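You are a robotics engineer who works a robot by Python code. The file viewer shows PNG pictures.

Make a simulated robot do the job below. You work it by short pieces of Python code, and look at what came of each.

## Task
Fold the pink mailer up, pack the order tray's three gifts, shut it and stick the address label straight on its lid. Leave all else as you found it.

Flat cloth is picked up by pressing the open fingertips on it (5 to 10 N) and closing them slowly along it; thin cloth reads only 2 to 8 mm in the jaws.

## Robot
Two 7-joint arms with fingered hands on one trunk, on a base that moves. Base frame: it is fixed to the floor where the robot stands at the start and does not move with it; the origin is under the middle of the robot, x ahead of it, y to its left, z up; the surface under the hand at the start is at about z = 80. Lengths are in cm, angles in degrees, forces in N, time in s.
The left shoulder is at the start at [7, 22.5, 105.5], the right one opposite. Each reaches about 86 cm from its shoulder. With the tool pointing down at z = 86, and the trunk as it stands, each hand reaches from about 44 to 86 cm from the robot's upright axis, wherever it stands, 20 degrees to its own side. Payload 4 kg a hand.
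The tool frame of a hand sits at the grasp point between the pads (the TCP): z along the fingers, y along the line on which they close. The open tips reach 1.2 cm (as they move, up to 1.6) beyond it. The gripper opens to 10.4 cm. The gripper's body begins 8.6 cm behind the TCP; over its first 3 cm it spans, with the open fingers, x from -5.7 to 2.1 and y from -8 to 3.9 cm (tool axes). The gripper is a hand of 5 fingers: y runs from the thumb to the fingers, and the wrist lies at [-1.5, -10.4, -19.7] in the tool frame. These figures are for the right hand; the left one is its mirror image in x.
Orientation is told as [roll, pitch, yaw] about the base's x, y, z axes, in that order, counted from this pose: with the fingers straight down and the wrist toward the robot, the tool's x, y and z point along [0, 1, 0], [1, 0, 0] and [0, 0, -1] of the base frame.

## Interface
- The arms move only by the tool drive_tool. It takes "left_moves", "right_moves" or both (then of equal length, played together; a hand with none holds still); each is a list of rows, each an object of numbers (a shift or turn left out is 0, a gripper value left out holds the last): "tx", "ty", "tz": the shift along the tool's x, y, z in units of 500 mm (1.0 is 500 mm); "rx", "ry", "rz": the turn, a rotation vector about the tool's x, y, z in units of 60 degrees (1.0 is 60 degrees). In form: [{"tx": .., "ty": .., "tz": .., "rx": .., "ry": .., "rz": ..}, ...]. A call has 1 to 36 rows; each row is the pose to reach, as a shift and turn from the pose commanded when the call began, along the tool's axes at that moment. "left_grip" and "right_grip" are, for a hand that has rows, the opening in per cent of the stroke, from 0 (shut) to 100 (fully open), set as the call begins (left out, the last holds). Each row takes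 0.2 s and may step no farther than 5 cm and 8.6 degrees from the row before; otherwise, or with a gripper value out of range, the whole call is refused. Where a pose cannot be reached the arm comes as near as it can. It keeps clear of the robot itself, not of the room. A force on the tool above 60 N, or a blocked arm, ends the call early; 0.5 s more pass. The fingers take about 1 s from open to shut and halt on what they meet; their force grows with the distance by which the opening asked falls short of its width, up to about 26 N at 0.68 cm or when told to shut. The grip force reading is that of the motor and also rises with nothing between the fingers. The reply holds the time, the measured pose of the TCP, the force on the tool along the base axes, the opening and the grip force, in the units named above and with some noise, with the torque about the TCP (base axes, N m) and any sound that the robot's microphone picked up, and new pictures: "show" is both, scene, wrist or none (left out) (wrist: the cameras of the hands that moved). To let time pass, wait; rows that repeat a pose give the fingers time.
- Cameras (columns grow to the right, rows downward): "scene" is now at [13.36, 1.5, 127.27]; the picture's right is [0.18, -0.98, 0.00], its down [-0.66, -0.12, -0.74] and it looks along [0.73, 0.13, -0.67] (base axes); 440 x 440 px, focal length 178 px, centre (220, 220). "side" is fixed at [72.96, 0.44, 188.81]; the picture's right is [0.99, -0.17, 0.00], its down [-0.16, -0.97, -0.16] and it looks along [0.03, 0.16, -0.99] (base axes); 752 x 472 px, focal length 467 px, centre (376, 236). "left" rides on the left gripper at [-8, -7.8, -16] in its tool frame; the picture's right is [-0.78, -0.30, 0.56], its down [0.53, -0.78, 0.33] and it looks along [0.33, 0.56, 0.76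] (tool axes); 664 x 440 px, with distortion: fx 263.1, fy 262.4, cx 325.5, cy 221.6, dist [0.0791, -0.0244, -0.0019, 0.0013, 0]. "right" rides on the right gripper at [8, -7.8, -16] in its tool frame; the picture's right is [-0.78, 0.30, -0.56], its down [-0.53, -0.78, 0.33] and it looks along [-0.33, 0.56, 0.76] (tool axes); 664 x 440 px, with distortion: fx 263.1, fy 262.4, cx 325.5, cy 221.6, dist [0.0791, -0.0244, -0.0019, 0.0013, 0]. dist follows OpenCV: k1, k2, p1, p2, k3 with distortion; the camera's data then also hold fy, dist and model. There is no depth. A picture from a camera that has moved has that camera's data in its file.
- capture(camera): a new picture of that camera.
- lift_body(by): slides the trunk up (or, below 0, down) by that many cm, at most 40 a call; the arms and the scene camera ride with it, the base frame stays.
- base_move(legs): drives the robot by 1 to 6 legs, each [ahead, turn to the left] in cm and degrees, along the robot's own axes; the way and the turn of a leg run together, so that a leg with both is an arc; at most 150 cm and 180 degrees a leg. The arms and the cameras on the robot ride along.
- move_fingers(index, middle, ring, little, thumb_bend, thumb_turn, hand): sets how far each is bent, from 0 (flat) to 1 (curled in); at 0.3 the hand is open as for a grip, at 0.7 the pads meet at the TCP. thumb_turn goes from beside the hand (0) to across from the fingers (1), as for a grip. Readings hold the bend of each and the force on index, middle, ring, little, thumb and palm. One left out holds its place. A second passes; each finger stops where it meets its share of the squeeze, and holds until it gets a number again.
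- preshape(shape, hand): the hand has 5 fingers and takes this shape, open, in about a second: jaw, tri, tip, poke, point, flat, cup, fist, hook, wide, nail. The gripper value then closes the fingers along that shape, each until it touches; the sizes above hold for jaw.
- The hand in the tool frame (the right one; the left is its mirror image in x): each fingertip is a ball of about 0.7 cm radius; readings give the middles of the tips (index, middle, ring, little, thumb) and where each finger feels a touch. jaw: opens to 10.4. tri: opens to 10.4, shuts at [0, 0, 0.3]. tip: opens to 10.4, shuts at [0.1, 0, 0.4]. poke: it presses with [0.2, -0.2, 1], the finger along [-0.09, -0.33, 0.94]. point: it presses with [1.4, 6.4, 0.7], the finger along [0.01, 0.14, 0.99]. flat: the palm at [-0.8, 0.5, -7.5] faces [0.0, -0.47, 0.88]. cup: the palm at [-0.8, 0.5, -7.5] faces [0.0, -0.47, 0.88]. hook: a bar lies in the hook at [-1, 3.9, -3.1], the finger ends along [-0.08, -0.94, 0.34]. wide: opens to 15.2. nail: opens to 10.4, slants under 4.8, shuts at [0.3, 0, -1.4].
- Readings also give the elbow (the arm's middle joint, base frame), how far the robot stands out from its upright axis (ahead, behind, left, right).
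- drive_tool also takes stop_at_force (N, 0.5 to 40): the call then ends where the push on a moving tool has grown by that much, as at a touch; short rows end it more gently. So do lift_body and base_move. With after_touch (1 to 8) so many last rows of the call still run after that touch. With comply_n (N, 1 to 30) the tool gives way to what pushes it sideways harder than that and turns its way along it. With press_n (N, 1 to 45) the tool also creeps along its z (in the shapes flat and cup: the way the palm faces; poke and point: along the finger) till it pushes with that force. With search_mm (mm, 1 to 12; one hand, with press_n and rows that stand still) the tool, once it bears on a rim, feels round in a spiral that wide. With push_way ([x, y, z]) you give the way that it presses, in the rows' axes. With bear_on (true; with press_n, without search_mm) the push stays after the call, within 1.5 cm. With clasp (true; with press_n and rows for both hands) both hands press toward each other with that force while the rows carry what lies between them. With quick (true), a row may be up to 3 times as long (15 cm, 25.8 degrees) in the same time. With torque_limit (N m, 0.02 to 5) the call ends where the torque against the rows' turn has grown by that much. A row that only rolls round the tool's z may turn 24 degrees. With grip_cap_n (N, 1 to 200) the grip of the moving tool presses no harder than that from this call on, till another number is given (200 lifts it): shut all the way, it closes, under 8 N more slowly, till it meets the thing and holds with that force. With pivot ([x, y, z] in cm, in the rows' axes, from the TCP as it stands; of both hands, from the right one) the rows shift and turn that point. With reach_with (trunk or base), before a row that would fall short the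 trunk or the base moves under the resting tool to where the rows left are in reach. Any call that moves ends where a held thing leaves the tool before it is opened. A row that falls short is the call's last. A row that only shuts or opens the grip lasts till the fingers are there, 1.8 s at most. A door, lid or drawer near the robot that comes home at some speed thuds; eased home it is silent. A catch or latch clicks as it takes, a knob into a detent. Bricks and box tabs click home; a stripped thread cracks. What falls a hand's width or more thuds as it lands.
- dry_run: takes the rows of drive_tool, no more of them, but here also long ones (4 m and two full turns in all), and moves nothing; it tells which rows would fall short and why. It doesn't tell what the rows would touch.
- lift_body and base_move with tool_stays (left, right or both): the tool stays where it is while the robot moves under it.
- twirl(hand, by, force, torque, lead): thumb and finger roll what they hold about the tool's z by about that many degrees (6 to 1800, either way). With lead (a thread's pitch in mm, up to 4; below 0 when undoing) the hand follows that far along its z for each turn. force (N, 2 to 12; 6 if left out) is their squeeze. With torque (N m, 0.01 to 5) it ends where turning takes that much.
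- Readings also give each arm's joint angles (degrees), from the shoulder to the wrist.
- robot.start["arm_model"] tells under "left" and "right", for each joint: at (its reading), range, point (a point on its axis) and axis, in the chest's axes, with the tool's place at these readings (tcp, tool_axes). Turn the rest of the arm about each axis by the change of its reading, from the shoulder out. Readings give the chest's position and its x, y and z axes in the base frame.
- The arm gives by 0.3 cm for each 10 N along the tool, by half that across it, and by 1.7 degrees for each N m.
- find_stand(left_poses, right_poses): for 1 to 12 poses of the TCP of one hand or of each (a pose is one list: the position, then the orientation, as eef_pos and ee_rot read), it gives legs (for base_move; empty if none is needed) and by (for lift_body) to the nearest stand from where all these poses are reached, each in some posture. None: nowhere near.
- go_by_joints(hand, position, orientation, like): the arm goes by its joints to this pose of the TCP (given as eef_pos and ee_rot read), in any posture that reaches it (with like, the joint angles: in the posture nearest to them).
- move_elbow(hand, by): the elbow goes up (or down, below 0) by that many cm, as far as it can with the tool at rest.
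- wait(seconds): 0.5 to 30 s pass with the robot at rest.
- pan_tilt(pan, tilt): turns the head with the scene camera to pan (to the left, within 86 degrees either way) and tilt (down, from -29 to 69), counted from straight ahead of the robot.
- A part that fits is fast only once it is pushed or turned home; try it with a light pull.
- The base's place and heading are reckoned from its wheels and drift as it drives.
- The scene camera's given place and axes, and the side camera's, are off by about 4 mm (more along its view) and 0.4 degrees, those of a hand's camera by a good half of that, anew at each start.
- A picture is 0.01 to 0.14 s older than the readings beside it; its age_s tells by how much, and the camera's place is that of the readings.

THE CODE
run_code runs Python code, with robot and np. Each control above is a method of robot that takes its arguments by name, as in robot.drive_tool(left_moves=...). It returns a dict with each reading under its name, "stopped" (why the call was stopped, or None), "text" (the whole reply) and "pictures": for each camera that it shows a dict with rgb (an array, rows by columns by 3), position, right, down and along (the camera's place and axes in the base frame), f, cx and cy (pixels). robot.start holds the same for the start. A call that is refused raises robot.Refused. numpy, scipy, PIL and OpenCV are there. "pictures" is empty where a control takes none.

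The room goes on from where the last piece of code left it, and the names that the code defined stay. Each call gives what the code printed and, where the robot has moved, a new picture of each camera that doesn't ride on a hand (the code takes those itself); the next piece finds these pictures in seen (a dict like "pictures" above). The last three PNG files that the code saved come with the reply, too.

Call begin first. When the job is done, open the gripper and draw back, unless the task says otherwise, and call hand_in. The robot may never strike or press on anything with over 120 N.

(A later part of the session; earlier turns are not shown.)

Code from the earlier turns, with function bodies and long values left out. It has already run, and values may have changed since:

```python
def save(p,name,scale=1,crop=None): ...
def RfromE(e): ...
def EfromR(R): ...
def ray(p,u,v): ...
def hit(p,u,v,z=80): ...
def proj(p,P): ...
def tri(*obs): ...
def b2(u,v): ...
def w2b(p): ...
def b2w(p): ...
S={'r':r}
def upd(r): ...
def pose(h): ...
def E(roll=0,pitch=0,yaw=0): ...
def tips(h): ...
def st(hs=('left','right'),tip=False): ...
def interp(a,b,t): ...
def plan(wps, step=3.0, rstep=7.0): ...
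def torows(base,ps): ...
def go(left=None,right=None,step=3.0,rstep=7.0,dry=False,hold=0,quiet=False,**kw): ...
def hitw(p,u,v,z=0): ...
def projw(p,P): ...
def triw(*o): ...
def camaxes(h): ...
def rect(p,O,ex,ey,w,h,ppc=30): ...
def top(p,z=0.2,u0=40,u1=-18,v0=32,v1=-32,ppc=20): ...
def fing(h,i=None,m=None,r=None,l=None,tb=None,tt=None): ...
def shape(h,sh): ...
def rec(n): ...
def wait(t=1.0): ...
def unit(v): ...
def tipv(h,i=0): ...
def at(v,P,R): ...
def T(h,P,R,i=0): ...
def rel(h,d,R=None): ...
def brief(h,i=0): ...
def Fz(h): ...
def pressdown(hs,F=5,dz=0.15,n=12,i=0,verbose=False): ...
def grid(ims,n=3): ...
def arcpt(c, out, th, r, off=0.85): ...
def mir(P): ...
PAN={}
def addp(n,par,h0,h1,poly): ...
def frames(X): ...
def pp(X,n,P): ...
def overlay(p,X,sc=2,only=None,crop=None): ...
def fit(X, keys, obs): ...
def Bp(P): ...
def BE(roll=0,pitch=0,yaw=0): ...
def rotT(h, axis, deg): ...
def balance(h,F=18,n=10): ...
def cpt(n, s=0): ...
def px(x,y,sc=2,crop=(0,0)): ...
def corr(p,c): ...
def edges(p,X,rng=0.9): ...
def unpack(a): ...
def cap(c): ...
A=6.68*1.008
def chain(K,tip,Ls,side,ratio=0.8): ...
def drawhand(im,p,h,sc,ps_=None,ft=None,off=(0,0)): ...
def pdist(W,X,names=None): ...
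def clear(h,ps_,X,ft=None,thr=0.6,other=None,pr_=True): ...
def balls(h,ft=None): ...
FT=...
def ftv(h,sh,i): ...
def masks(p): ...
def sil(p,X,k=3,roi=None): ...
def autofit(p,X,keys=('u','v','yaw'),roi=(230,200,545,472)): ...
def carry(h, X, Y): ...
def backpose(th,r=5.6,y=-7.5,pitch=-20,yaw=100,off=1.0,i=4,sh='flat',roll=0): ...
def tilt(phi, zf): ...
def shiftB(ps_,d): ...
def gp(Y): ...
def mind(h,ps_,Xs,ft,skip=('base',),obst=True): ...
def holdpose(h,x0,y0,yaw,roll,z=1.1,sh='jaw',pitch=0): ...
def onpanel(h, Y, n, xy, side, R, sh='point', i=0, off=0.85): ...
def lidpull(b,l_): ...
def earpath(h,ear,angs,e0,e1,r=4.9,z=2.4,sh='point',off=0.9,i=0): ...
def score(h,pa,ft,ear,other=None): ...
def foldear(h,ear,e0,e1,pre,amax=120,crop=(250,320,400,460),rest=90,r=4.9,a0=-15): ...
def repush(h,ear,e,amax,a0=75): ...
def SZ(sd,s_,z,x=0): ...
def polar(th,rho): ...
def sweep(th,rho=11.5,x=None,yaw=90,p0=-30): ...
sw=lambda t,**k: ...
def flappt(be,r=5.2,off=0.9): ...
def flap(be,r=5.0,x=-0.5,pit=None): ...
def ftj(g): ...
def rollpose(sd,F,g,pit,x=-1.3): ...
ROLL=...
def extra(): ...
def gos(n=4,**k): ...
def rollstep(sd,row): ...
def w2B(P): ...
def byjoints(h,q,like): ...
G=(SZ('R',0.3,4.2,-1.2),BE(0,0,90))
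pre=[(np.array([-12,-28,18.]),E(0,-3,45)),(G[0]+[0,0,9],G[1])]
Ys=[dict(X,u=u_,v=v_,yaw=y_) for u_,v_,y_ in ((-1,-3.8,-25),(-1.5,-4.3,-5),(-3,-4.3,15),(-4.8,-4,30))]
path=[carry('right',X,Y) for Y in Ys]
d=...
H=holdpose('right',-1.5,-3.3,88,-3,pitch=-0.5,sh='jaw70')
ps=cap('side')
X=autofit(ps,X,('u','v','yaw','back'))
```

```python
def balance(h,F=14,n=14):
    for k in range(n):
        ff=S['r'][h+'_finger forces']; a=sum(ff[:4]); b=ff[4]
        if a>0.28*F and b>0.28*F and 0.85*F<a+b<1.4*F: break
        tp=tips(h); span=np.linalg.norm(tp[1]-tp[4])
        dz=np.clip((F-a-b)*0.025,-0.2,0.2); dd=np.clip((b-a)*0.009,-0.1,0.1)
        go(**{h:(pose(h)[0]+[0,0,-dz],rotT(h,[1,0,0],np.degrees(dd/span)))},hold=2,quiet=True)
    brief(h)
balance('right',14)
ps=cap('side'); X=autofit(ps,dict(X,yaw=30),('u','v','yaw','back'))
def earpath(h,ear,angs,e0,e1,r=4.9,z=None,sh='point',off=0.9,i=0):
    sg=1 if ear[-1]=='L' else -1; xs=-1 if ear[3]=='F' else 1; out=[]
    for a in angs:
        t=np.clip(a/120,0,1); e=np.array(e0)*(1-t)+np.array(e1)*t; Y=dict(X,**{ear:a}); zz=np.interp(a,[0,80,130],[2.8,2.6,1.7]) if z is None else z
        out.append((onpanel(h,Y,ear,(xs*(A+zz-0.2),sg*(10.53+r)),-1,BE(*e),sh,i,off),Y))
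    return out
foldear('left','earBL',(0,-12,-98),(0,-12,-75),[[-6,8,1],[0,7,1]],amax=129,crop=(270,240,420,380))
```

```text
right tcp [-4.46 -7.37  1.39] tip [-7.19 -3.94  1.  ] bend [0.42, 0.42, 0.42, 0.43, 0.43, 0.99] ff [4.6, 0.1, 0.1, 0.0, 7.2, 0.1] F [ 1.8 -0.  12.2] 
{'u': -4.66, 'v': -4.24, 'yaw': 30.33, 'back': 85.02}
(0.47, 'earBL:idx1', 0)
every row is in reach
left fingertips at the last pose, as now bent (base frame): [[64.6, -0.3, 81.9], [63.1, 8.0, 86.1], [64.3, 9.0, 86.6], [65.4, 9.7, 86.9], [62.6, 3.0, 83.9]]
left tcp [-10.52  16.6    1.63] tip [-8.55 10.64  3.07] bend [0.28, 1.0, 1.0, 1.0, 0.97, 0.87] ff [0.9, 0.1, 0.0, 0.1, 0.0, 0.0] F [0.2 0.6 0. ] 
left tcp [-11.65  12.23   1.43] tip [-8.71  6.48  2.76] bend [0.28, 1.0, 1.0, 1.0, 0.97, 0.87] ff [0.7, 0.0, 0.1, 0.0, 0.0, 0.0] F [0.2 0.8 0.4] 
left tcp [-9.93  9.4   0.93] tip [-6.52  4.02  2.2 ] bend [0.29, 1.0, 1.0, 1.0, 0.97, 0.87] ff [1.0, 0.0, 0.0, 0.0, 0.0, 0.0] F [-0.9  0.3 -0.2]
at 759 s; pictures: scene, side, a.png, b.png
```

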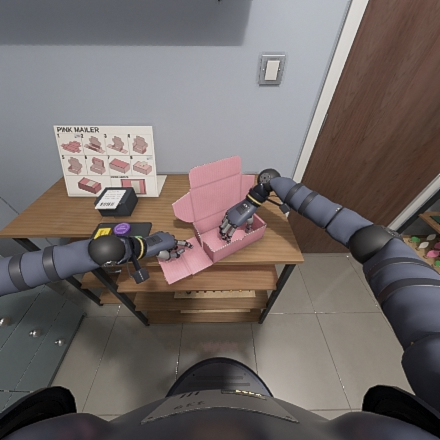

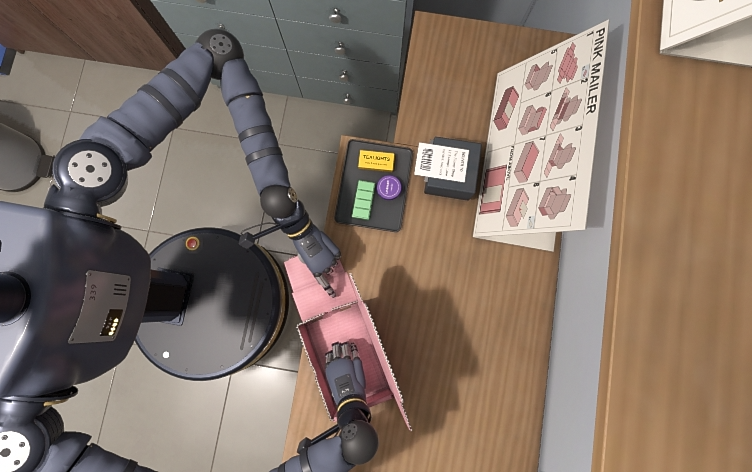

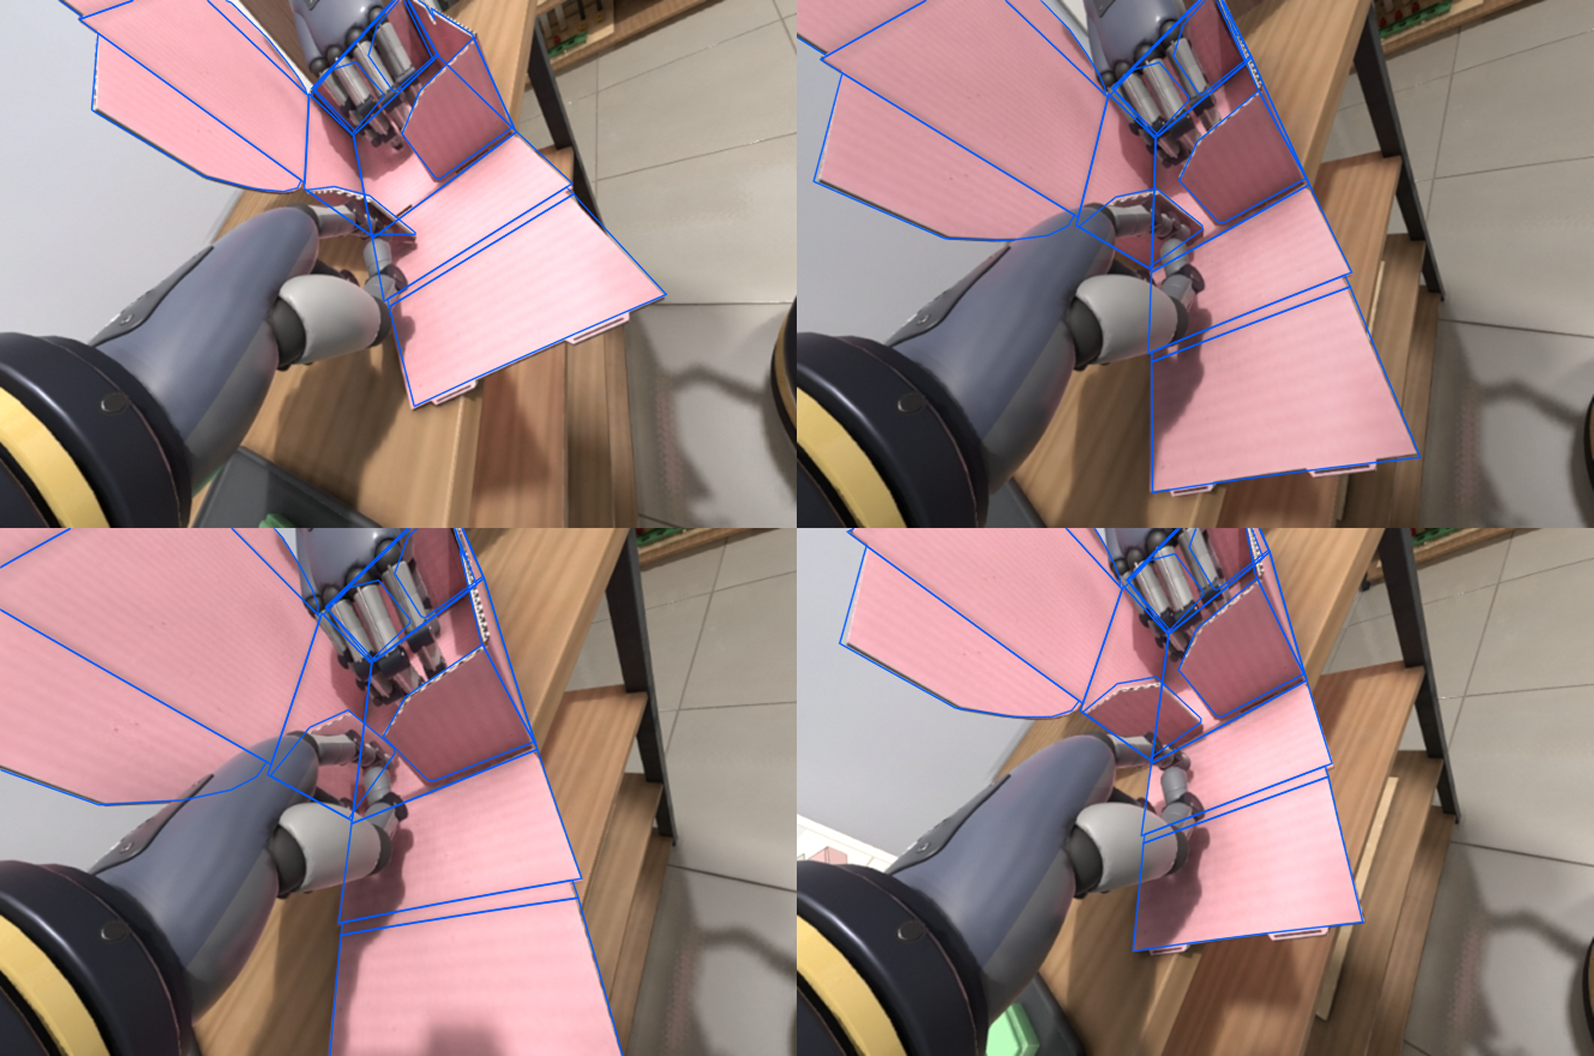

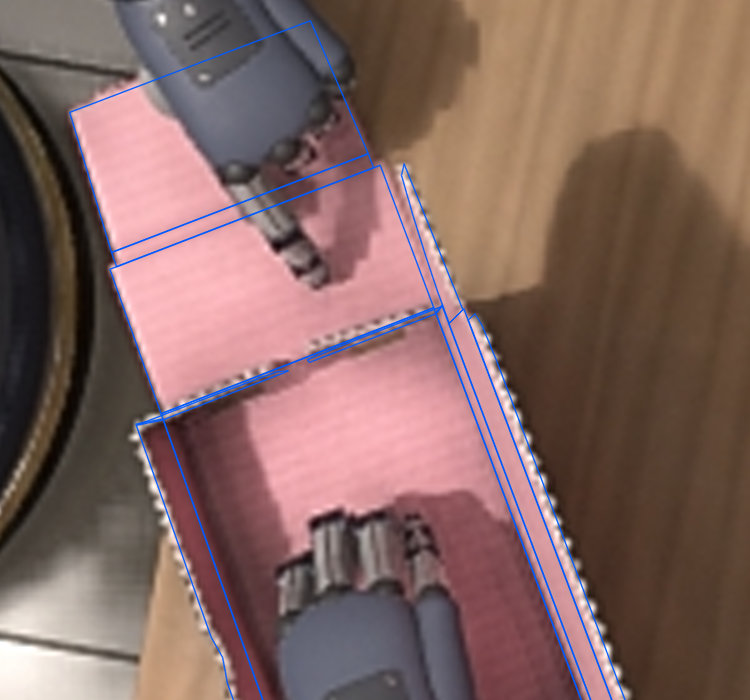

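```python
X.update(earFL=88,earBL=87)
go(left=shiftB(pose('left'),[-3,14,4]),step=1.5,quiet=True)
shape('left','flat'); wait(1); print(S['r']['left_fingertips'])
def sweepL(th,rho=11.5,yaw=-90,p0=-25):
    pit=np.interp(th,[0,40,90,130],[p0,p0+2,-15,0]); xx=np.interp(th,[0,30,60],[-3.8,-3,-1])
    return at(ftv('left','flat',1),SZ('L',*polar(th,rho),xx),BE(0,pit,yaw))
def flapL(be,r=5.0,x=-0.5):
    return at(ftv('left','flat',1),SZ('L',*flappt(be,r),x),BE(0,np.interp(be,[15,60,85,115],[-15,-5,3,18]),-90))
pre=[shiftB(sweepL(-14),[0,9,6]),shiftB(sweepL(-14),[0,7,0]),sweepL(-14)]
for a_,b_ in zip([pose('left')]+pre[:-1],pre):
    print([clear('left',interp(a_,b_,t),X,FT['flat'],thr=1.0,pr_=False) for t in (0.33,0.66,1)])
for th,ph in [(-4,0),(20,20),(45,42),(70,67),(90,87)]:
    print(th,end=' '); clear('left',sweepL(th),dict(X,sideL=ph,spineL=8,innerL=8),FT['flat'],other=(pose('right'),))
for be in (45,85,115): print(be,end=' '); clear('left',flapL(be,4.8),dict(X,sideL=90,spineL=be/2,innerL=be/2),FT['flat'],other=(pose('right'),))
print(w2B(tips('right')))
go(left=pre+[sweepL(t) for t in (0,15,30,45,60,75,90)]+[flapL(b) for b in (25,45,65,85,115)],dry=True);
```

```text
[[-1.17, 9.65, -2.54], [1.0, 10.57, -1.9], [3.27, 9.78, -2.43], [5.52, 7.51, -3.57], [-4.23, 5.58, -4.63]]
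['', '', '']
['', '', '']
['', '', 'innerL:ring2+0.7,idx2+0.8,ring3+0.9,ring1+1.0']
-4 clear
20 innerL:mid3+0.3
45 innerL:mid3-0.3,ring3+0.5
70 innerL:mid3-0.3,ring3+0.6
90 innerL:mid3-0.3
45 innerL:mid3+0.1
85 innerL:mid3+0.1,ring3+0.6
115 innerL:mid3+0.1,ring3+0.3,idx3+0.4  OTHER:mid3+0.0
[[-2.03  1.68  0.82]
 [-0.32  1.71  1.09]
 [ 1.44  1.65  1.49]
 [ 2.66  1.76  2.97]
 [-1.35 -7.08  0.98]]
left hand would fall short: row 28 (row 28: joint 6, 7 at its end (1 is at the shoulder); short by 0.2 cm and 7.0 degrees; another posture of the arm reaches the last pose; with reach_with the robot looks for a place from which the rows are in reach)
left fingertips at the last pose, as now bent (base frame): [[59.8, -3.2, 87.4], [62.2, -3.5, 86.5], [64.3, -2.3, 87.3], [66.1, -0.2, 89.1], [56.3, -0.7, 90.8]]
at 764 s; pictures: scene, side
```

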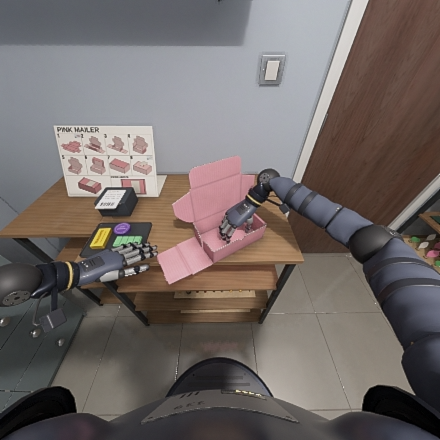

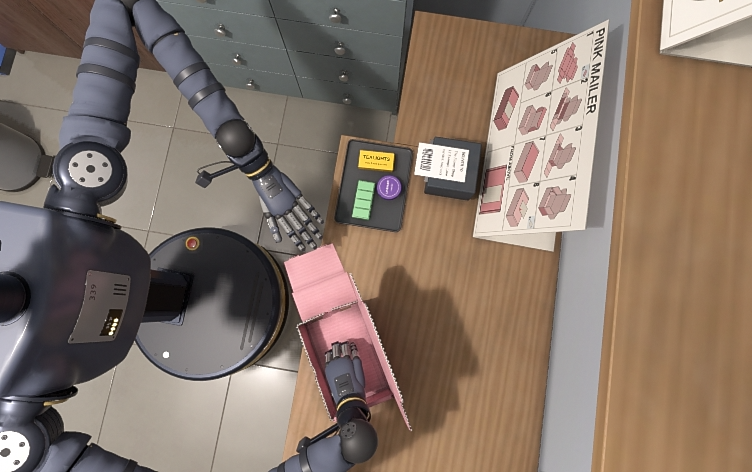

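```python
print(X)
st()
print(ROLL)
ps=cap('side'); pc=cap('scene')
save(ps,'side',2); save(pc,'scene',2)
```

```text
{'u': -4.66, 'v': -4.24, 'yaw': 30.33, 'z': 0.2, 'front': 89.5, 'back': 85.02, 'earFR': 90, 'earBR': 90, 'sideR': 90, 'spineR': 90, 'innerR': 90, 'earFL': 88, 'earBL': 87}
left p [-22.72  24.83   4.26] e [  0.2 -12.1 -44.5] F [-0.5  1.3  0.2] w 9.62 gf 0.0 ff [0.1, 0.0, 0.0, 0.0, 0.0, 0.1] q [62, 98, -86, 140, 72, -23, 3] elb [-54.  56.  32.]
right p [-4.51 -7.3   1.36] e [ -3.3   0.  120.6] F [-0.2 -0.6 10.9] w 7.48 gf 0.2 ff [4.7, 0.3, 0.0, 0.1, 6.5, 0.0] q [69, 24, -70, 69, 105, -84, -82] elb [-24. -35.  20.]
[((-1.2, 12.6), 70, -20, 66, 69), ((0.6, 11.9), 70, -20, 72, 69), ((3.0, 11.2), 70, -20, 82, 72), ((4.9, 9.6), 70, -20, 88, 82), ((np.float64(5.4195916845421195), np.float64(7.8027670516902985)), 70, -20, 88, 100), ((np.float64(5.32100782541157), np.float64(6.463219077820405)), 62, -14, 88, 115), ((np.float64(5.001538022185266), np.float64(5.442398317089596)), 52, -8, 88, 127), ((np.float64(4.368326598883951), np.float64(4.517514066386657)), 40, -2, 89, 140), ((np.float64(3.633429030781329), np.float64(3.830310806276005)), 32, 0, 89, 152), ((np.float64(2.7986912756400826), np.float64(3.31981715918491)), 22, 0, 90, 164), ((np.float64(1.9043097086213612), np.float64(2.9979286529182367)), 12, 0, 90, 176)]
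at 764 s; pictures: side.png, scene.png
```

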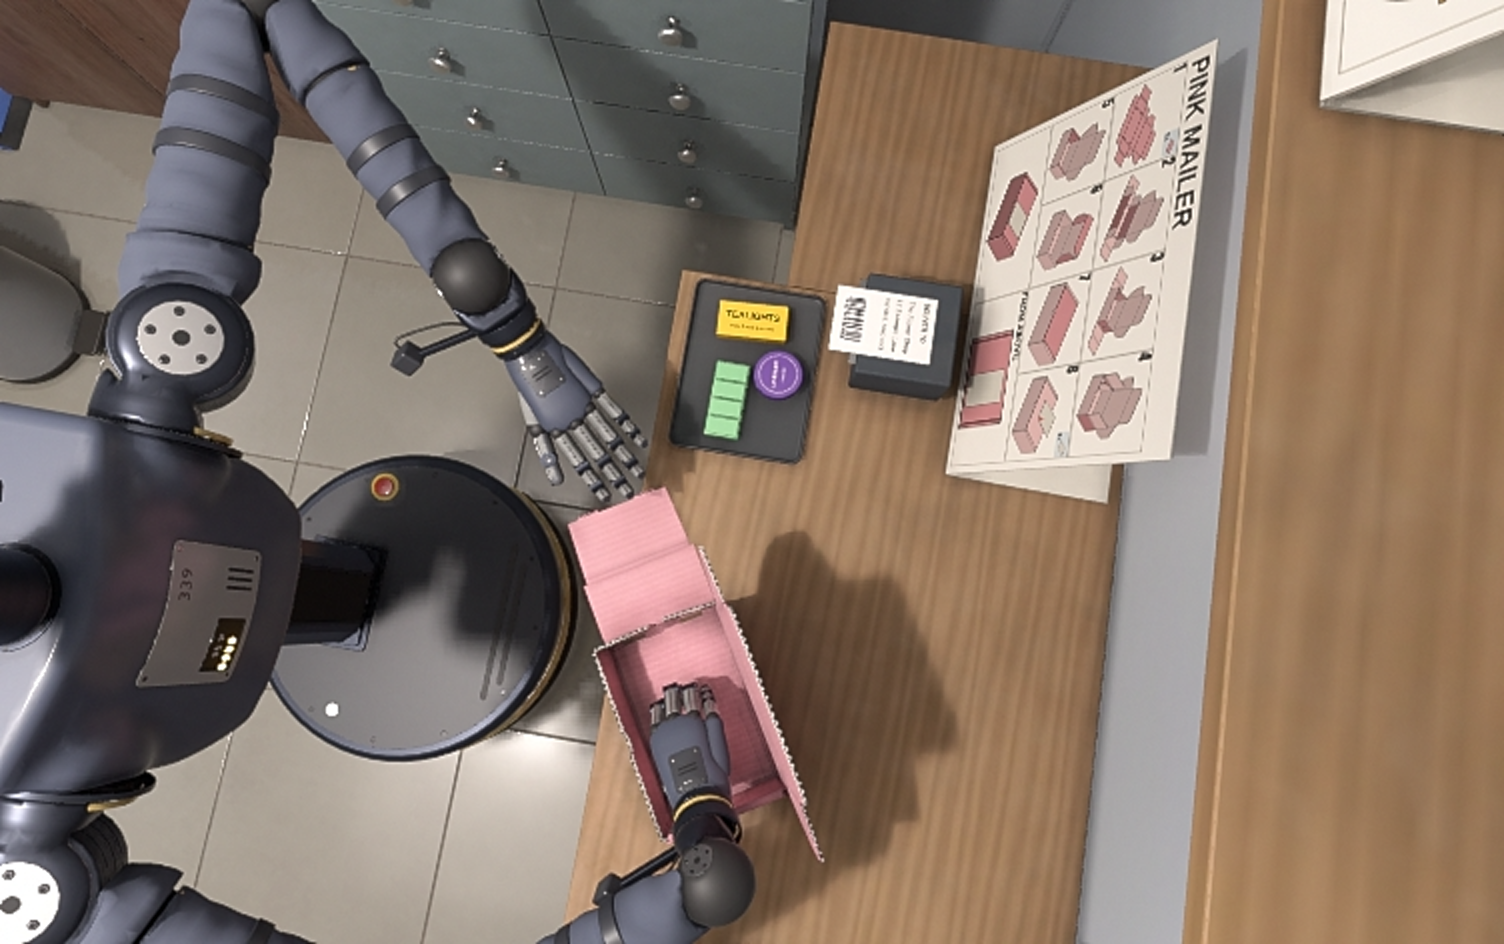

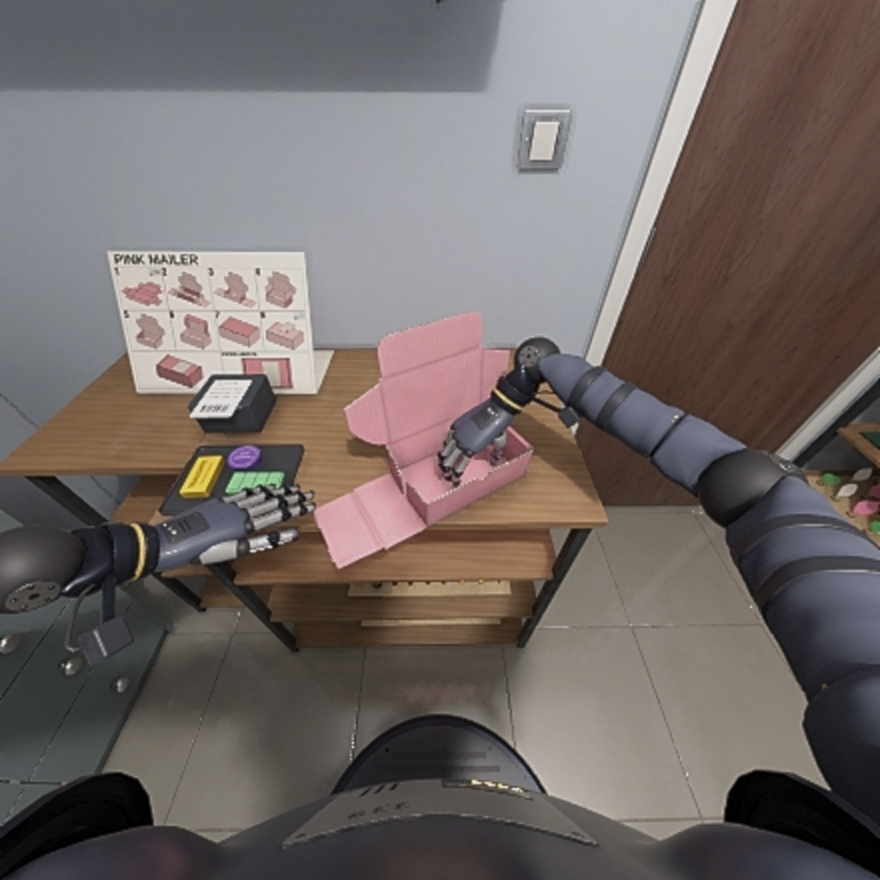

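```python
hp=holdpose('right',-1.5,-4.5,88,-3,pitch=-0.5,sh='jaw70')
print(w2B(hp[0]), w2B(pose('right')[0]))
clear('right',hp,X,FT['jaw70'])
clear('right',pose('right'),X,FT['jaw70'])
d=go(right=[rel('right',[0,0,1]),(hp[0]+[0,0,1],hp[1]),hp],dry=True)
print({k:(v['poly'].round(1).tolist(), {a:b for a,b in v.items() if a!='poly'}) for k,v in PAN.items() if k in('lid','tuck','wingL','innerL','sideL','spineL','front','back')})
```

```text
[-1.21 -4.47  1.51] [-1.41 -2.72  1.36]
base:idx3+0.0,th3+0.1,mid3+0.2  earFR:th1-0.0,th2+0.1,th3+0.2  sideR:th1+0.2,th2+0.4,th3+0.5  spineR:th1-0.4,th2-0.1  innerR:th1-0.5,th2-0.3,th3-0.2  table:idx3+0.4,th3+0.4,mid3+0.5
base:idx3-0.2,th3-0.0,mid3-0.0,ring3+0.5  table:idx3+0.2,th3+0.3,mid3+0.3
every row is in reach
right fingertips at the last pose, as now bent (base frame): [[62.3, -9.3, 80.6], [63.9, -9.1, 80.7], [65.6, -8.8, 81.1], [66.9, -8.5, 82.5], [64.3, -17.9, 80.4]]
{'front': ([[-6.7, -10.6, 0.0], [-6.7, 10.6, 0.0], [-13.8, 10.6, 0.0], [-13.8, 1.0, 0.0], [-12.8, 0.0, 0.0], [-13.8, -1.0, 0.0], [-13.8, -10.6, 0.0]], {'par': 'base', 'h0': array([-6.73,  0.  ,  0.  ]), 'h1': array([-6.73,  1.01,  0.  ])}), 'back': ([[6.7, -10.6, 0.0], [6.7, 10.6, 0.0], [13.8, 10.6, 0.0], [13.8, -10.6, 0.0]], {'par': 'base', 'h0': array([6.73, 1.01, 0.  ]), 'h1': array([6.73, 0.  , 0.  ])}), 'lid': ([[13.8, -9.7, 0.0], [13.8, 9.7, 0.0], [26.8, 9.7, 0.0], [26.8, -9.7, 0.0]], {'par': 'back', 'h0': array([13.76,  1.01,  0.  ]), 'h1': array([13.76,  0.  ,  0.  ])}), 'tuck': ([[26.8, -9.3, 0.0], [26.8, 9.3, 0.0], [31.6, 9.3, 0.0], [32.9, 8.8, 0.0], [33.4, 7.5, 0.0], [33.4, -7.5, 0.0], [32.9, -8.8, 0.0], [31.6, -9.3, 0.0]], {'par': 'lid', 'h0': array([26.76,  1.01,  0.  ]), 'h1': array([26.76,  0.  ,  0.  ])}), 'sideL': ([[-6.7, 10.8, 0.0], [-6.7, 17.9,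 0.0], [6.7, 17.9, 0.0], [6.7, 10.8, 0.0]], {'par': 'base', 'h0': array([ 0.  , 10.84,  0.  ]), 'h1': array([ 1.01, 10.84,  0.  ])}), 'spineL': ([[-6.4, 17.9, 0.0], [-6.4, 18.6, 0.0], [6.4, 18.6, 0.0], [6.4, 17.9, 0.0]], {'par': 'sideL', 'h0': array([ 0.  , 17.94,  0.  ]), 'h1': array([ 1.01, 17.94,  0.  ])}), 'innerL': ([[-6.4, 18.6, 0.0], [-6.0, 25.6, 0.0], [6.0, 25.6, 0.0], [6.4, 18.6, 0.0]], {'par': 'spineL', 'h0': array([ 0.  , 18.65,  0.  ]), 'h1': array([ 1.01, 18.65,  0.  ])}), 'wingL': ([[14.1, 9.7, 0.0], [14.3, 11.1, 0.0], [15.3, 12.7, 0.0], [17.1, 14.4, 0.0], [19.6, 16.0, 0.0], [23.9, 16.0, 0.0], [26.0, 9.7, 0.0]], {'par': 'lid', 'h0': array([0.  , 9.73, 0.  ]), 'h1': array([1.01, 9.73, 0.  ])})}
at 764 s; pictures: scene, side
```

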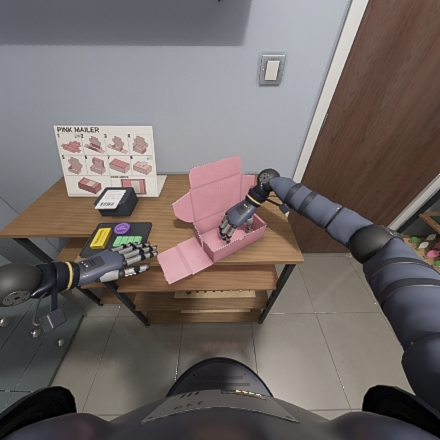

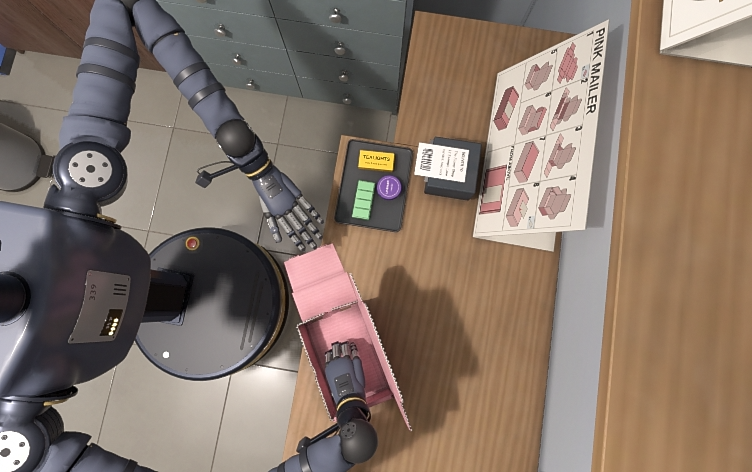

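```python
FT['jaw50']=ftj(50)
for y0 in (-3.4,-3.8):
    hp=holdpose('right',-1.5,y0,88,-3,pitch=-0.5,sh='jaw50')
    print(y0,w2B(hp[0])); clear('right',hp,X,FT['jaw50'])
hp=holdpose('right',-1.5,-3.6,88,-3,pitch=-0.5,sh='jaw50')
print('flap')
for be in (85,100,115):
    clear('left',flapL(be),dict(X,sideL=90,spineL=be/2,innerL=be/2),FT['flat'],thr=1.5,other=(hp,FT['jaw50']))
print('roll')
for row in ROLL:
    Y=dict(X,sideL=row[3],spineL=row[4]/2,innerL=row[4]/2)
    print(row[1:],end=' ');clear('left',rollpose('L',*row[:3]),Y,ftj(row[1]),thr=1.0,other=(hp,FT['jaw50']))
d=go(left=pre+[sweepL(t) for t in (0,20,40,60,90)]+[flapL(b) for b in (25,60,85,100,108)],dry=True)
```

```text
-3.4 [-1.22 -3.37  1.49]
base:idx3+0.0,th3+0.1,mid3+0.1  table:idx3+0.3,th3+0.4,mid3+0.5
-3.8 [-1.22 -3.77  1.49]
base:idx3+0.0,th3+0.1,mid3+0.1  spineR:th1+0.6  innerR:th1+0.5  table:idx3+0.3,th3+0.4,mid3+0.5
flap
innerL:mid3+0.1,ring3+0.6,idx3+0.6,mid2+1.1
innerL:mid3+0.1,ring3+0.5,idx3+0.5,mid2+0.9
innerL:mid3+0.1,ring3+0.3,idx3+0.4,mid2+0.7  OTHER:mid3+1.2
roll
(70, -20, 66, 69) clear
(70, -20, 72, 69) innerL:mid3+0.9,idx3+0.9
(70, -20, 82, 72) innerL:idx3+0.5,mid3+0.6,ring3+1.0
(70, -20, 88, 82) innerL:idx3+0.0,mid3+0.1,ring3+0.5
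(70, -20, 88, 100) innerL:idx3-0.2,mid3-0.1,ring3+0.3
(62, -14, 88, 115) innerL:idx3-0.1,mid3-0.0,ring3+0.3
(52, -8, 88, 127) sideL:th3+0.8  innerL:idx3-0.1,mid3+0.0,ring3+0.4  OTHER:mid3+0.5,mid2+0.5,ring3+0.6,ring2+0.6
(40, -2, 89, 140) earFL:th3+0.5  sideL:th3+0.3,th2+0.8  spineL:th2+0.9  innerL:idx3+0.0,mid3+0.1,ring3+0.4  OTHER:mid3+0.4,mid2+0.4,ring2+0.4,ring3+0.4
(32, 0, 89, 152) earFL:th3+0.4,th2+1.0  sideL:th3+0.3,th2+0.7  spineL:th2+0.8  innerL:idx3+0.0,mid3+0.1,ring3+0.3  OTHER:mid2+0.6,ring2+0.7,mid1+0.7,ring1+0.8
(22, 0, 90, 164) earFL:th3+0.2,th2+0.8  sideL:th3+0.1,th2+0.7  spineL:th2+0.9  innerL:idx3+0.0,mid3+0.1,ring3+0.2,lit3+0.7  OTHER:mid2+0.9,mid1+0.9,ring2+1.0,ring1+1.0
(12, 0, 90, 176) earFL:th3+0.1,th2+0.7,idx3+0.9  sideL:th3-0.0,th2+0.6  spineL:th2+0.9  innerL:idx3+0.0,mid3+0.1,ring3+0.2,lit3+0.4
left hand would fall short: row 27 (row 27: joint 6, 7 at its end (1 is at the shoulder); short by 0.1 cm and 4.0 degrees; another posture of the arm reaches the last pose; with reach_with the robot looks for a place from which the rows are in reach)
left fingertips at the last pose, as now bent (base frame): [[59.9, -3.2, 88.0], [62.2, -3.6, 87.2], [64.3, -2.4, 87.9], [66.1, -0.1, 89.6], [56.3, -0.6, 91.2]]
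at 764 s; pictures: scene, side
```

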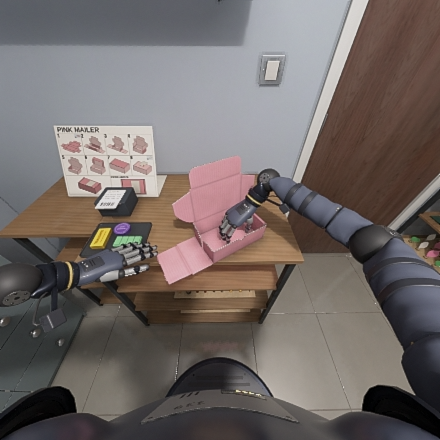

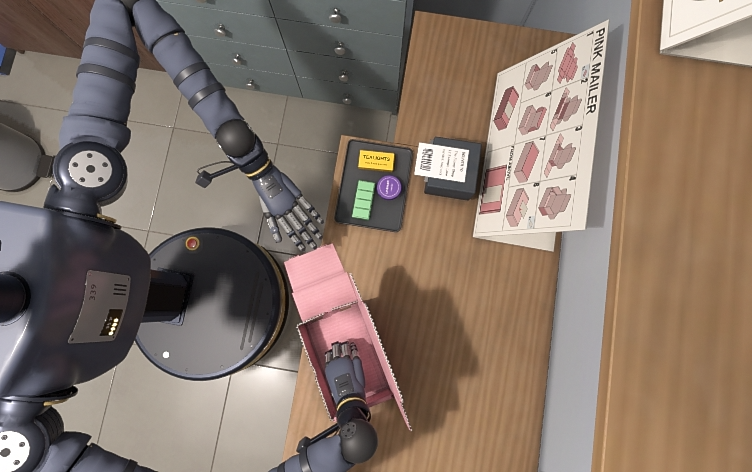

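```python
def flapL(be,r=5.0,x=-0.5):
    return at(ftv('left','flat',1),SZ('L',*flappt(be,r),x),BE(0,np.interp(be,[15,60,85,115],[-15,-5,2,9]),-90))
for be in (85,100,115):
    clear('left',flapL(be),dict(X,sideL=90,spineL=be/2,innerL=be/2),FT['flat'],thr=1.5,other=(hp,FT['jaw50']))
gos(right=rel('right',[0,0,1.0]),step=0.5)
gos(right=(None,None),right_grip=50,hold=5)
gos(right=(hp[0]+[0,0,0.6],hp[1]),step=0.6,hold=2)
pressdown('right',6,dz=0.2); balance('right',13)
print(w2B(tips('right')))
d=go(left=pre+[sweepL(t) for t in (0,20,40,60,90)]+[flapL(b) for b in (25,60,85,100,115)],dry=True)
go(left=pre[:2],step=1.5,hold=1)
ps=cap('side'); save(overlay(ps,X,3,crop=(230,190,480,472)),'o')
pl=cap('left'); save(pl,'l',1.5)
```

```text
innerL:mid3+0.1,ring3+0.5,idx3+0.6,mid2+1.1
innerL:mid3+0.1,ring3+0.4,idx3+0.4,mid2+0.8
spineL:mid2+1.1,mid1+1.1,th3+1.3,lit3+1.5  innerL:mid3+0.1,idx3+0.2,ring3+0.2,mid2+0.4  OTHER:mid3+1.2
right tcp [-3.95 -7.91  1.49] tip [-5.98 -5.22  1.1 ] bend [0.5, 0.5, 0.5, 0.5, 0.52, 1.0] ff [0.0, 0.0, 0.0, 0.0, 8.0, 0.1] F [ 0.3 -0.1  8.8] 
right tcp [-3.94 -7.96  1.53] tip [-5.95 -5.26  1.15] bend [0.5, 0.5, 0.5, 0.5, 0.5, 1.0] ff [5.1, 0.0, 0.0, 0.1, 6.5, 0.0] F [-0.8  0.7 11.5] 
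[[-1.62 -0.23  1.15]
 [ 0.06 -0.31  1.2 ]
 [ 1.63 -0.36  1.72]
 [ 3.09 -0.3   3.05]
 [-1.32 -6.94  1.18]]
every row is in reach
left fingertips at the last pose, as now bent (base frame): [[59.9, -3.1, 87.1], [62.2, -3.5, 86.4], [64.3, -2.3, 87.0], [66.1, 0.1, 88.5], [56.4, -0.2, 90.0]]
  > left joints allow a turn about the tool's z of: [220.0, 0.0]
left p [-28.08  26.    -8.83] e [ -0.3 -25.1 -59.3] F [-0.8  0.6  0.5] w 9.62 gf 0.0 ff [0.0, 0.0, 0.0, 0.1, 0.0, 0.0] q [-25, 89, -33, 118, 20, 22, 25] elb [-51.  55.  28.]
at 778 s; pictures: scene, side, o.png, l.png
```

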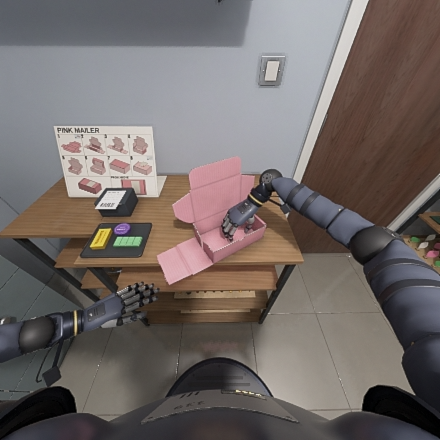

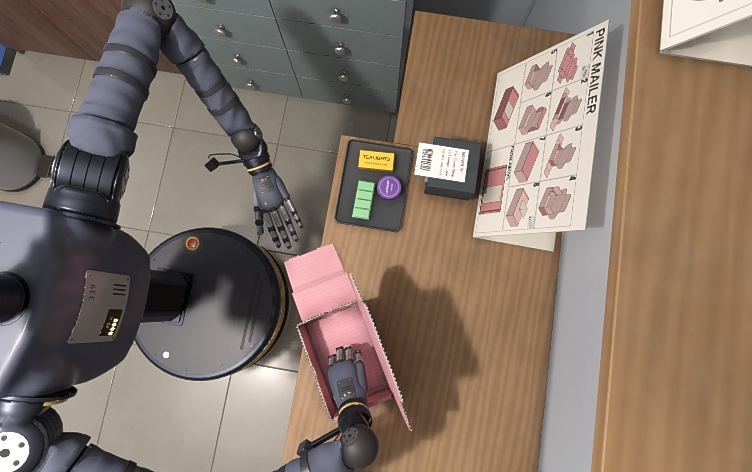

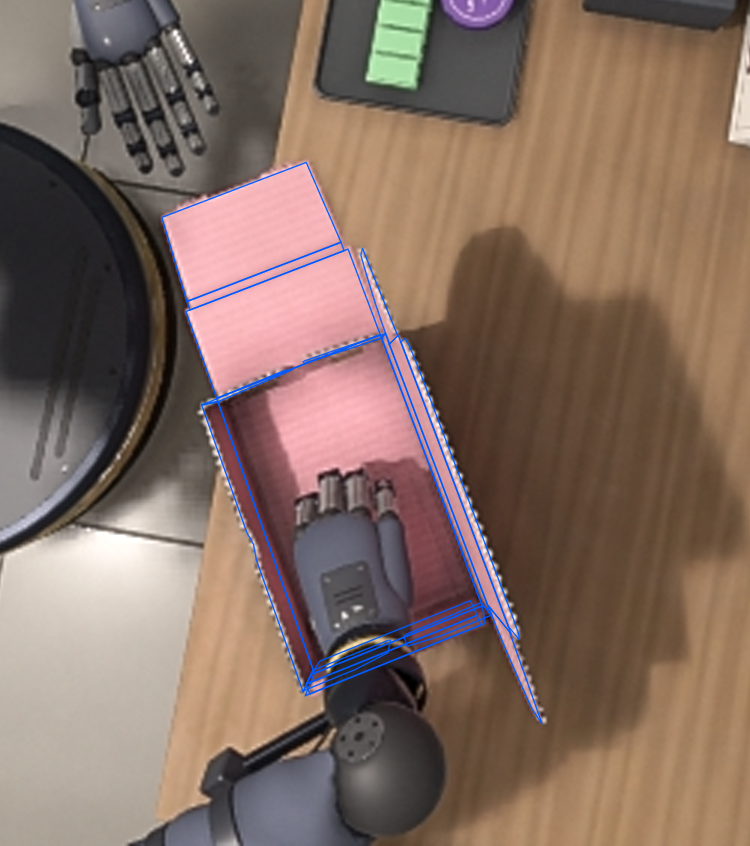

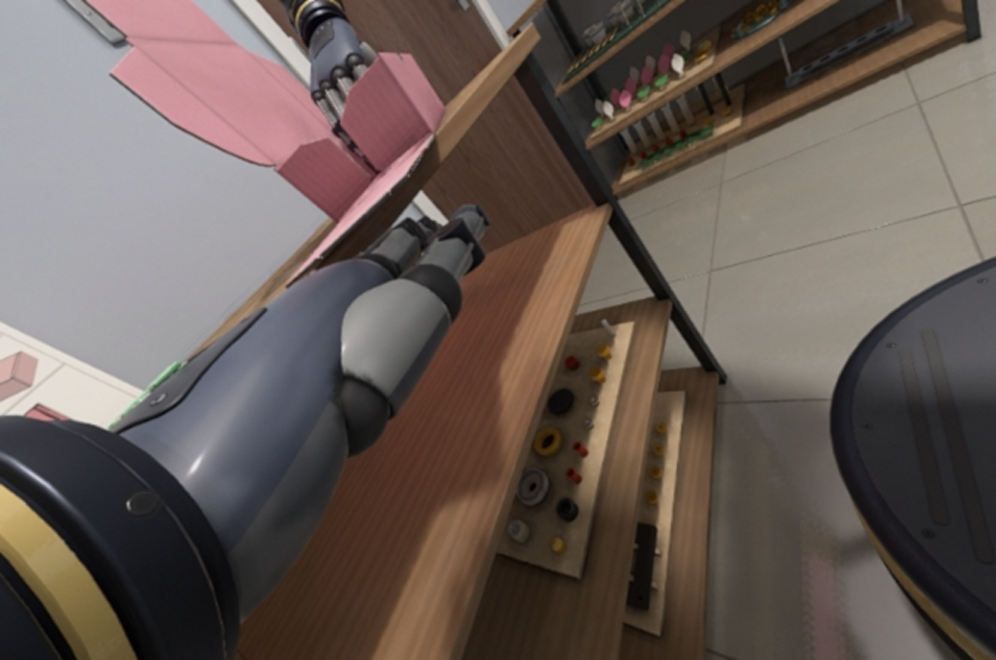

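```python
go(left=pre[2],step=0.8,hold=1,quiet=True,stop_at_force=6); brief('left',1); print(extra())
for th in (0,15,30,45,60,75,90):
    ex=gos(left=sweepL(th),step=0.6,rstep=3); print(th,end=' '); brief('left',1)
    if ex: print(ex)
    if S['r'].get('stopped'): break
brief('right')
ps=cap('side'); save(overlay(ps,dict(X,sideL=90),3,crop=(230,190,480,472)),'o')
pl=cap('left'); save(pl,'l',1.5)
```

```text
left tcp [-24.54  19.76  -8.87] tip [-19.25  12.63  -2.74] bend [0.01, 0.0, 0.0, 0.01, 0.71, 0.0] ff [0.1, 0.0, 0.0, 0.0, 0.0, 0.0] F [-0.2 -0.3 -0.6] 
[]
0 left tcp [-24.7   20.27  -6.14] tip [-19.41  13.19   0.03] bend [0.01, 0.0, 0.0, 0.01, 0.71, 0.0] ff [0.0, 0.4, 0.0, 0.0, 0.0, 0.1] F [ 0.7  0.2 -0.4] 
15 left tcp [-24.12  20.19  -2.94] tip [-18.73  13.03   3.1 ] bend [0.01, 0.0, 0.0, 0.01, 0.71, 0.0] ff [0.0, 0.7, 0.0, 0.0, 0.1, 0.1] F [ 0.1 -0.3  0. ] 
30 left tcp [-23.44  19.38  -0.03] tip [-17.92  12.21   5.93] bend [0.01, 0.0, 0.0, 0.01, 0.71, 0.0] ff [0.1, 1.0, 0.1, 0.0, 0.0, 0.0] F [-0.2  0.7 -0.1] 
45 left tcp [-21.36  18.25   2.58] tip [-15.86  10.92   8.5 ] bend [0.01, 0.0, 0.0, 0.01, 0.71, 0.0] ff [0.1, 0.9, 0.1, 0.1, 0.1, 0.0] F [-0.1  1.1 -0.6] 
60 left tcp [-19.63  17.08   4.6 ] tip [-14.08   9.53  10.02] bend [0.01, 0.0, 0.0, 0.01, 0.71, 0.0] ff [0.0, 1.0, 0.1, 0.0, 0.1, 0.1] F [-1.2 -0.5 -0.5] 
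75 left tcp [-18.18  14.8    6.33] tip [-12.3    7.09  11.45] bend [0.01, 0.0, 0.0, 0.01, 0.71, 0.0] ff [0.0, 0.8, 0.0, 0.1, 0.0, 0.0] F [-0.5  1.2  0.3] 
90 left tcp [-17.    12.54   6.99] tip [-11.24   4.72  11.57] bend [0.01, 0.01, 0.0, 0.01, 0.71, 0.0] ff [0.0, 0.8, 0.0, 0.0, 0.1, 0.1] F [0.5 0.8 0.5] 
right tcp [-4.02 -7.85  1.52] tip [-6.   -5.25  1.14] bend [0.51, 0.51, 0.5, 0.5, 0.55, 1.0] ff [3.6, 0.0, 0.0, 0.1, 7.8, 0.0] F [-0.9  1.5 11. ]
at 794 s; pictures: scene, side, o.png, l.png
```

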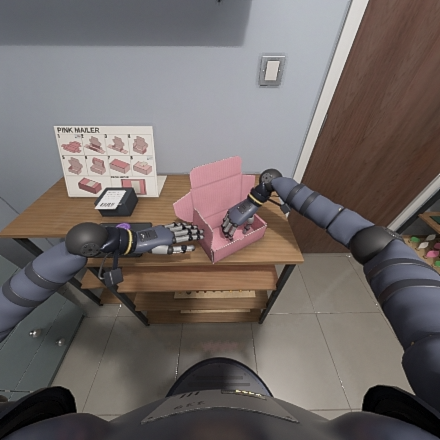

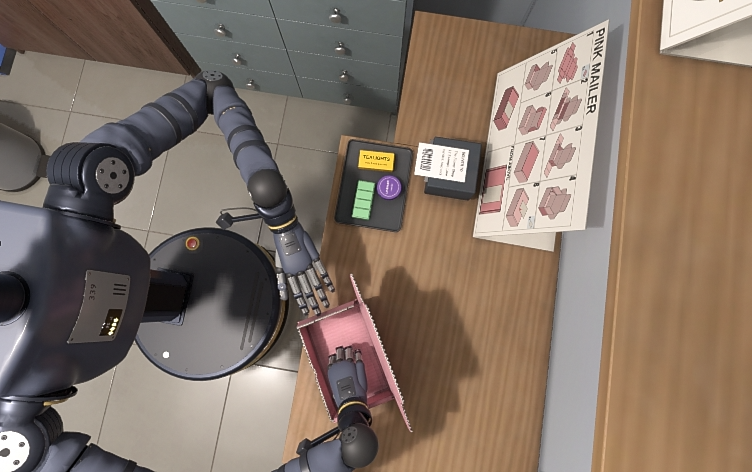

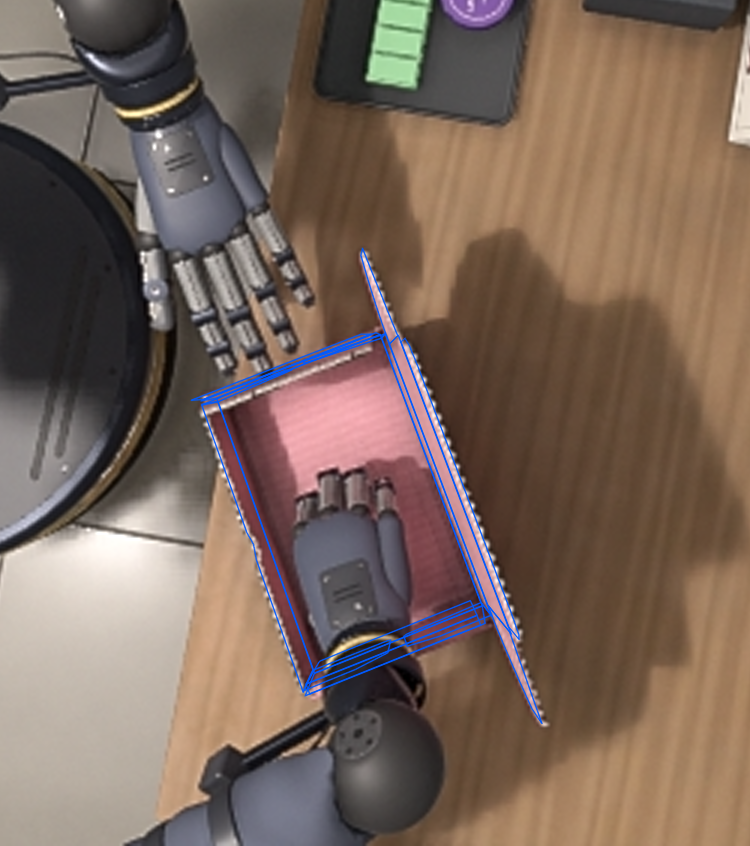

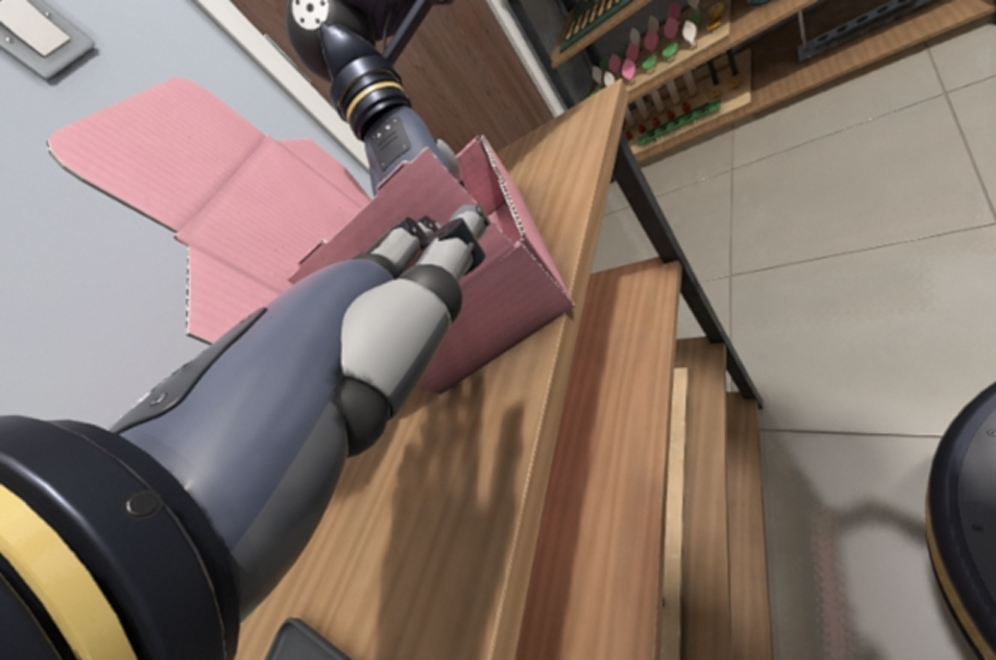

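```python
d=go(left=[flapL(b) for b in (25,60,85,100,115)],dry=True)
for be in (25,40,55,70,85,100,115):
    ex=gos(left=flapL(be),step=0.4,rstep=3); print(be,end=' '); brief('left',1)
    if ex: print(ex)
    if S['r'].get('stopped'): break
brief('right')
ps=cap('side'); save(overlay(ps,dict(X,sideL=90,spineL=57,innerL=57),3,crop=(230,190,480,472)),'o')
pl=cap('left'); save(pl,'l',1.5); pr=cap('right'); save(pr,'r',1.5)
```

```text
every row is in reach
left fingertips at the last pose, as now bent (base frame): [[59.9, -3.3, 87.0], [62.2, -3.7, 86.1], [64.3, -2.5, 86.8], [66.1, -0.2, 88.4], [56.4, -0.4, 89.8]]
25 left tcp [-15.73  11.69   8.53] tip [-9.69  3.5  13.49] bend [0.01, 0.0, 0.0, 0.01, 0.71, 0.0] ff [0.1, 1.0, 0.0, 0.1, 0.0, 0.0] F [-0.2  1.1 -0.4] 
40 left tcp [-15.37  10.58   8.81] tip [-9.27  2.25 12.8 ] bend [0.01, 0.0, 0.0, 0.01, 0.71, 0.0] ff [0.0, 1.3, 0.1, 0.1, 0.0, 0.0] F [0.1 0.7 0.9] 
55 left tcp [-14.63   9.98   8.51] tip [-8.57  1.62 11.47] bend [0.01, 0.0, 0.0, 0.01, 0.71, 0.0] ff [0.0, 2.4, 0.1, 0.0, 0.0, 0.0] F [-1.3  0.4  2.9] 
70 left tcp [-14.5    9.03   8.01] tip [-8.25  0.55 10.35] bend [0.01, 0.0, 0.0, 0.01, 0.71, 0.0] ff [0.0, 2.2, 0.1, 0.1, 0.1, 0.1] F [0.4 1.8 1.4] 
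85 left tcp [-14.28   8.97   7.42] tip [-7.89  0.2   9.03] bend [0.01, 0.0, 0.0, 0.01, 0.71, 0.0] ff [0.0, 1.9, 0.1, 0.0, 0.0, 0.1] F [ 0.5 -0.5  2.2] 
100 left tcp [-14.15   8.67   6.86] tip [-7.89 -0.1   7.69] bend [0.01, 0.01, 0.0, 0.01, 0.71, 0.0] ff [0.0, 2.0, 0.0, 0.0, 0.0, 0.0] F [-0.6 -0.4  2.6] 
115 left tcp [-14.17   8.86   6.09] tip [-7.82  0.21  6.25] bend [0.01, 0.01, 0.0, 0.01, 0.71, 0.0] ff [0.0, 1.6, 0.1, 0.0, 0.0, 0.1] F [-0.1 -0.9  1.3] 
right tcp [-4.06 -7.82  1.45] tip [-6.03 -5.21  1.06] bend [0.51, 0.51, 0.5, 0.5, 0.54, 1.0] ff [2.2, 0.1, 0.0, 0.0, 9.2, 0.0] F [-0.9  1.4 10.7]
at 801 s; pictures: scene, side, o.png, l.png, r.png
```

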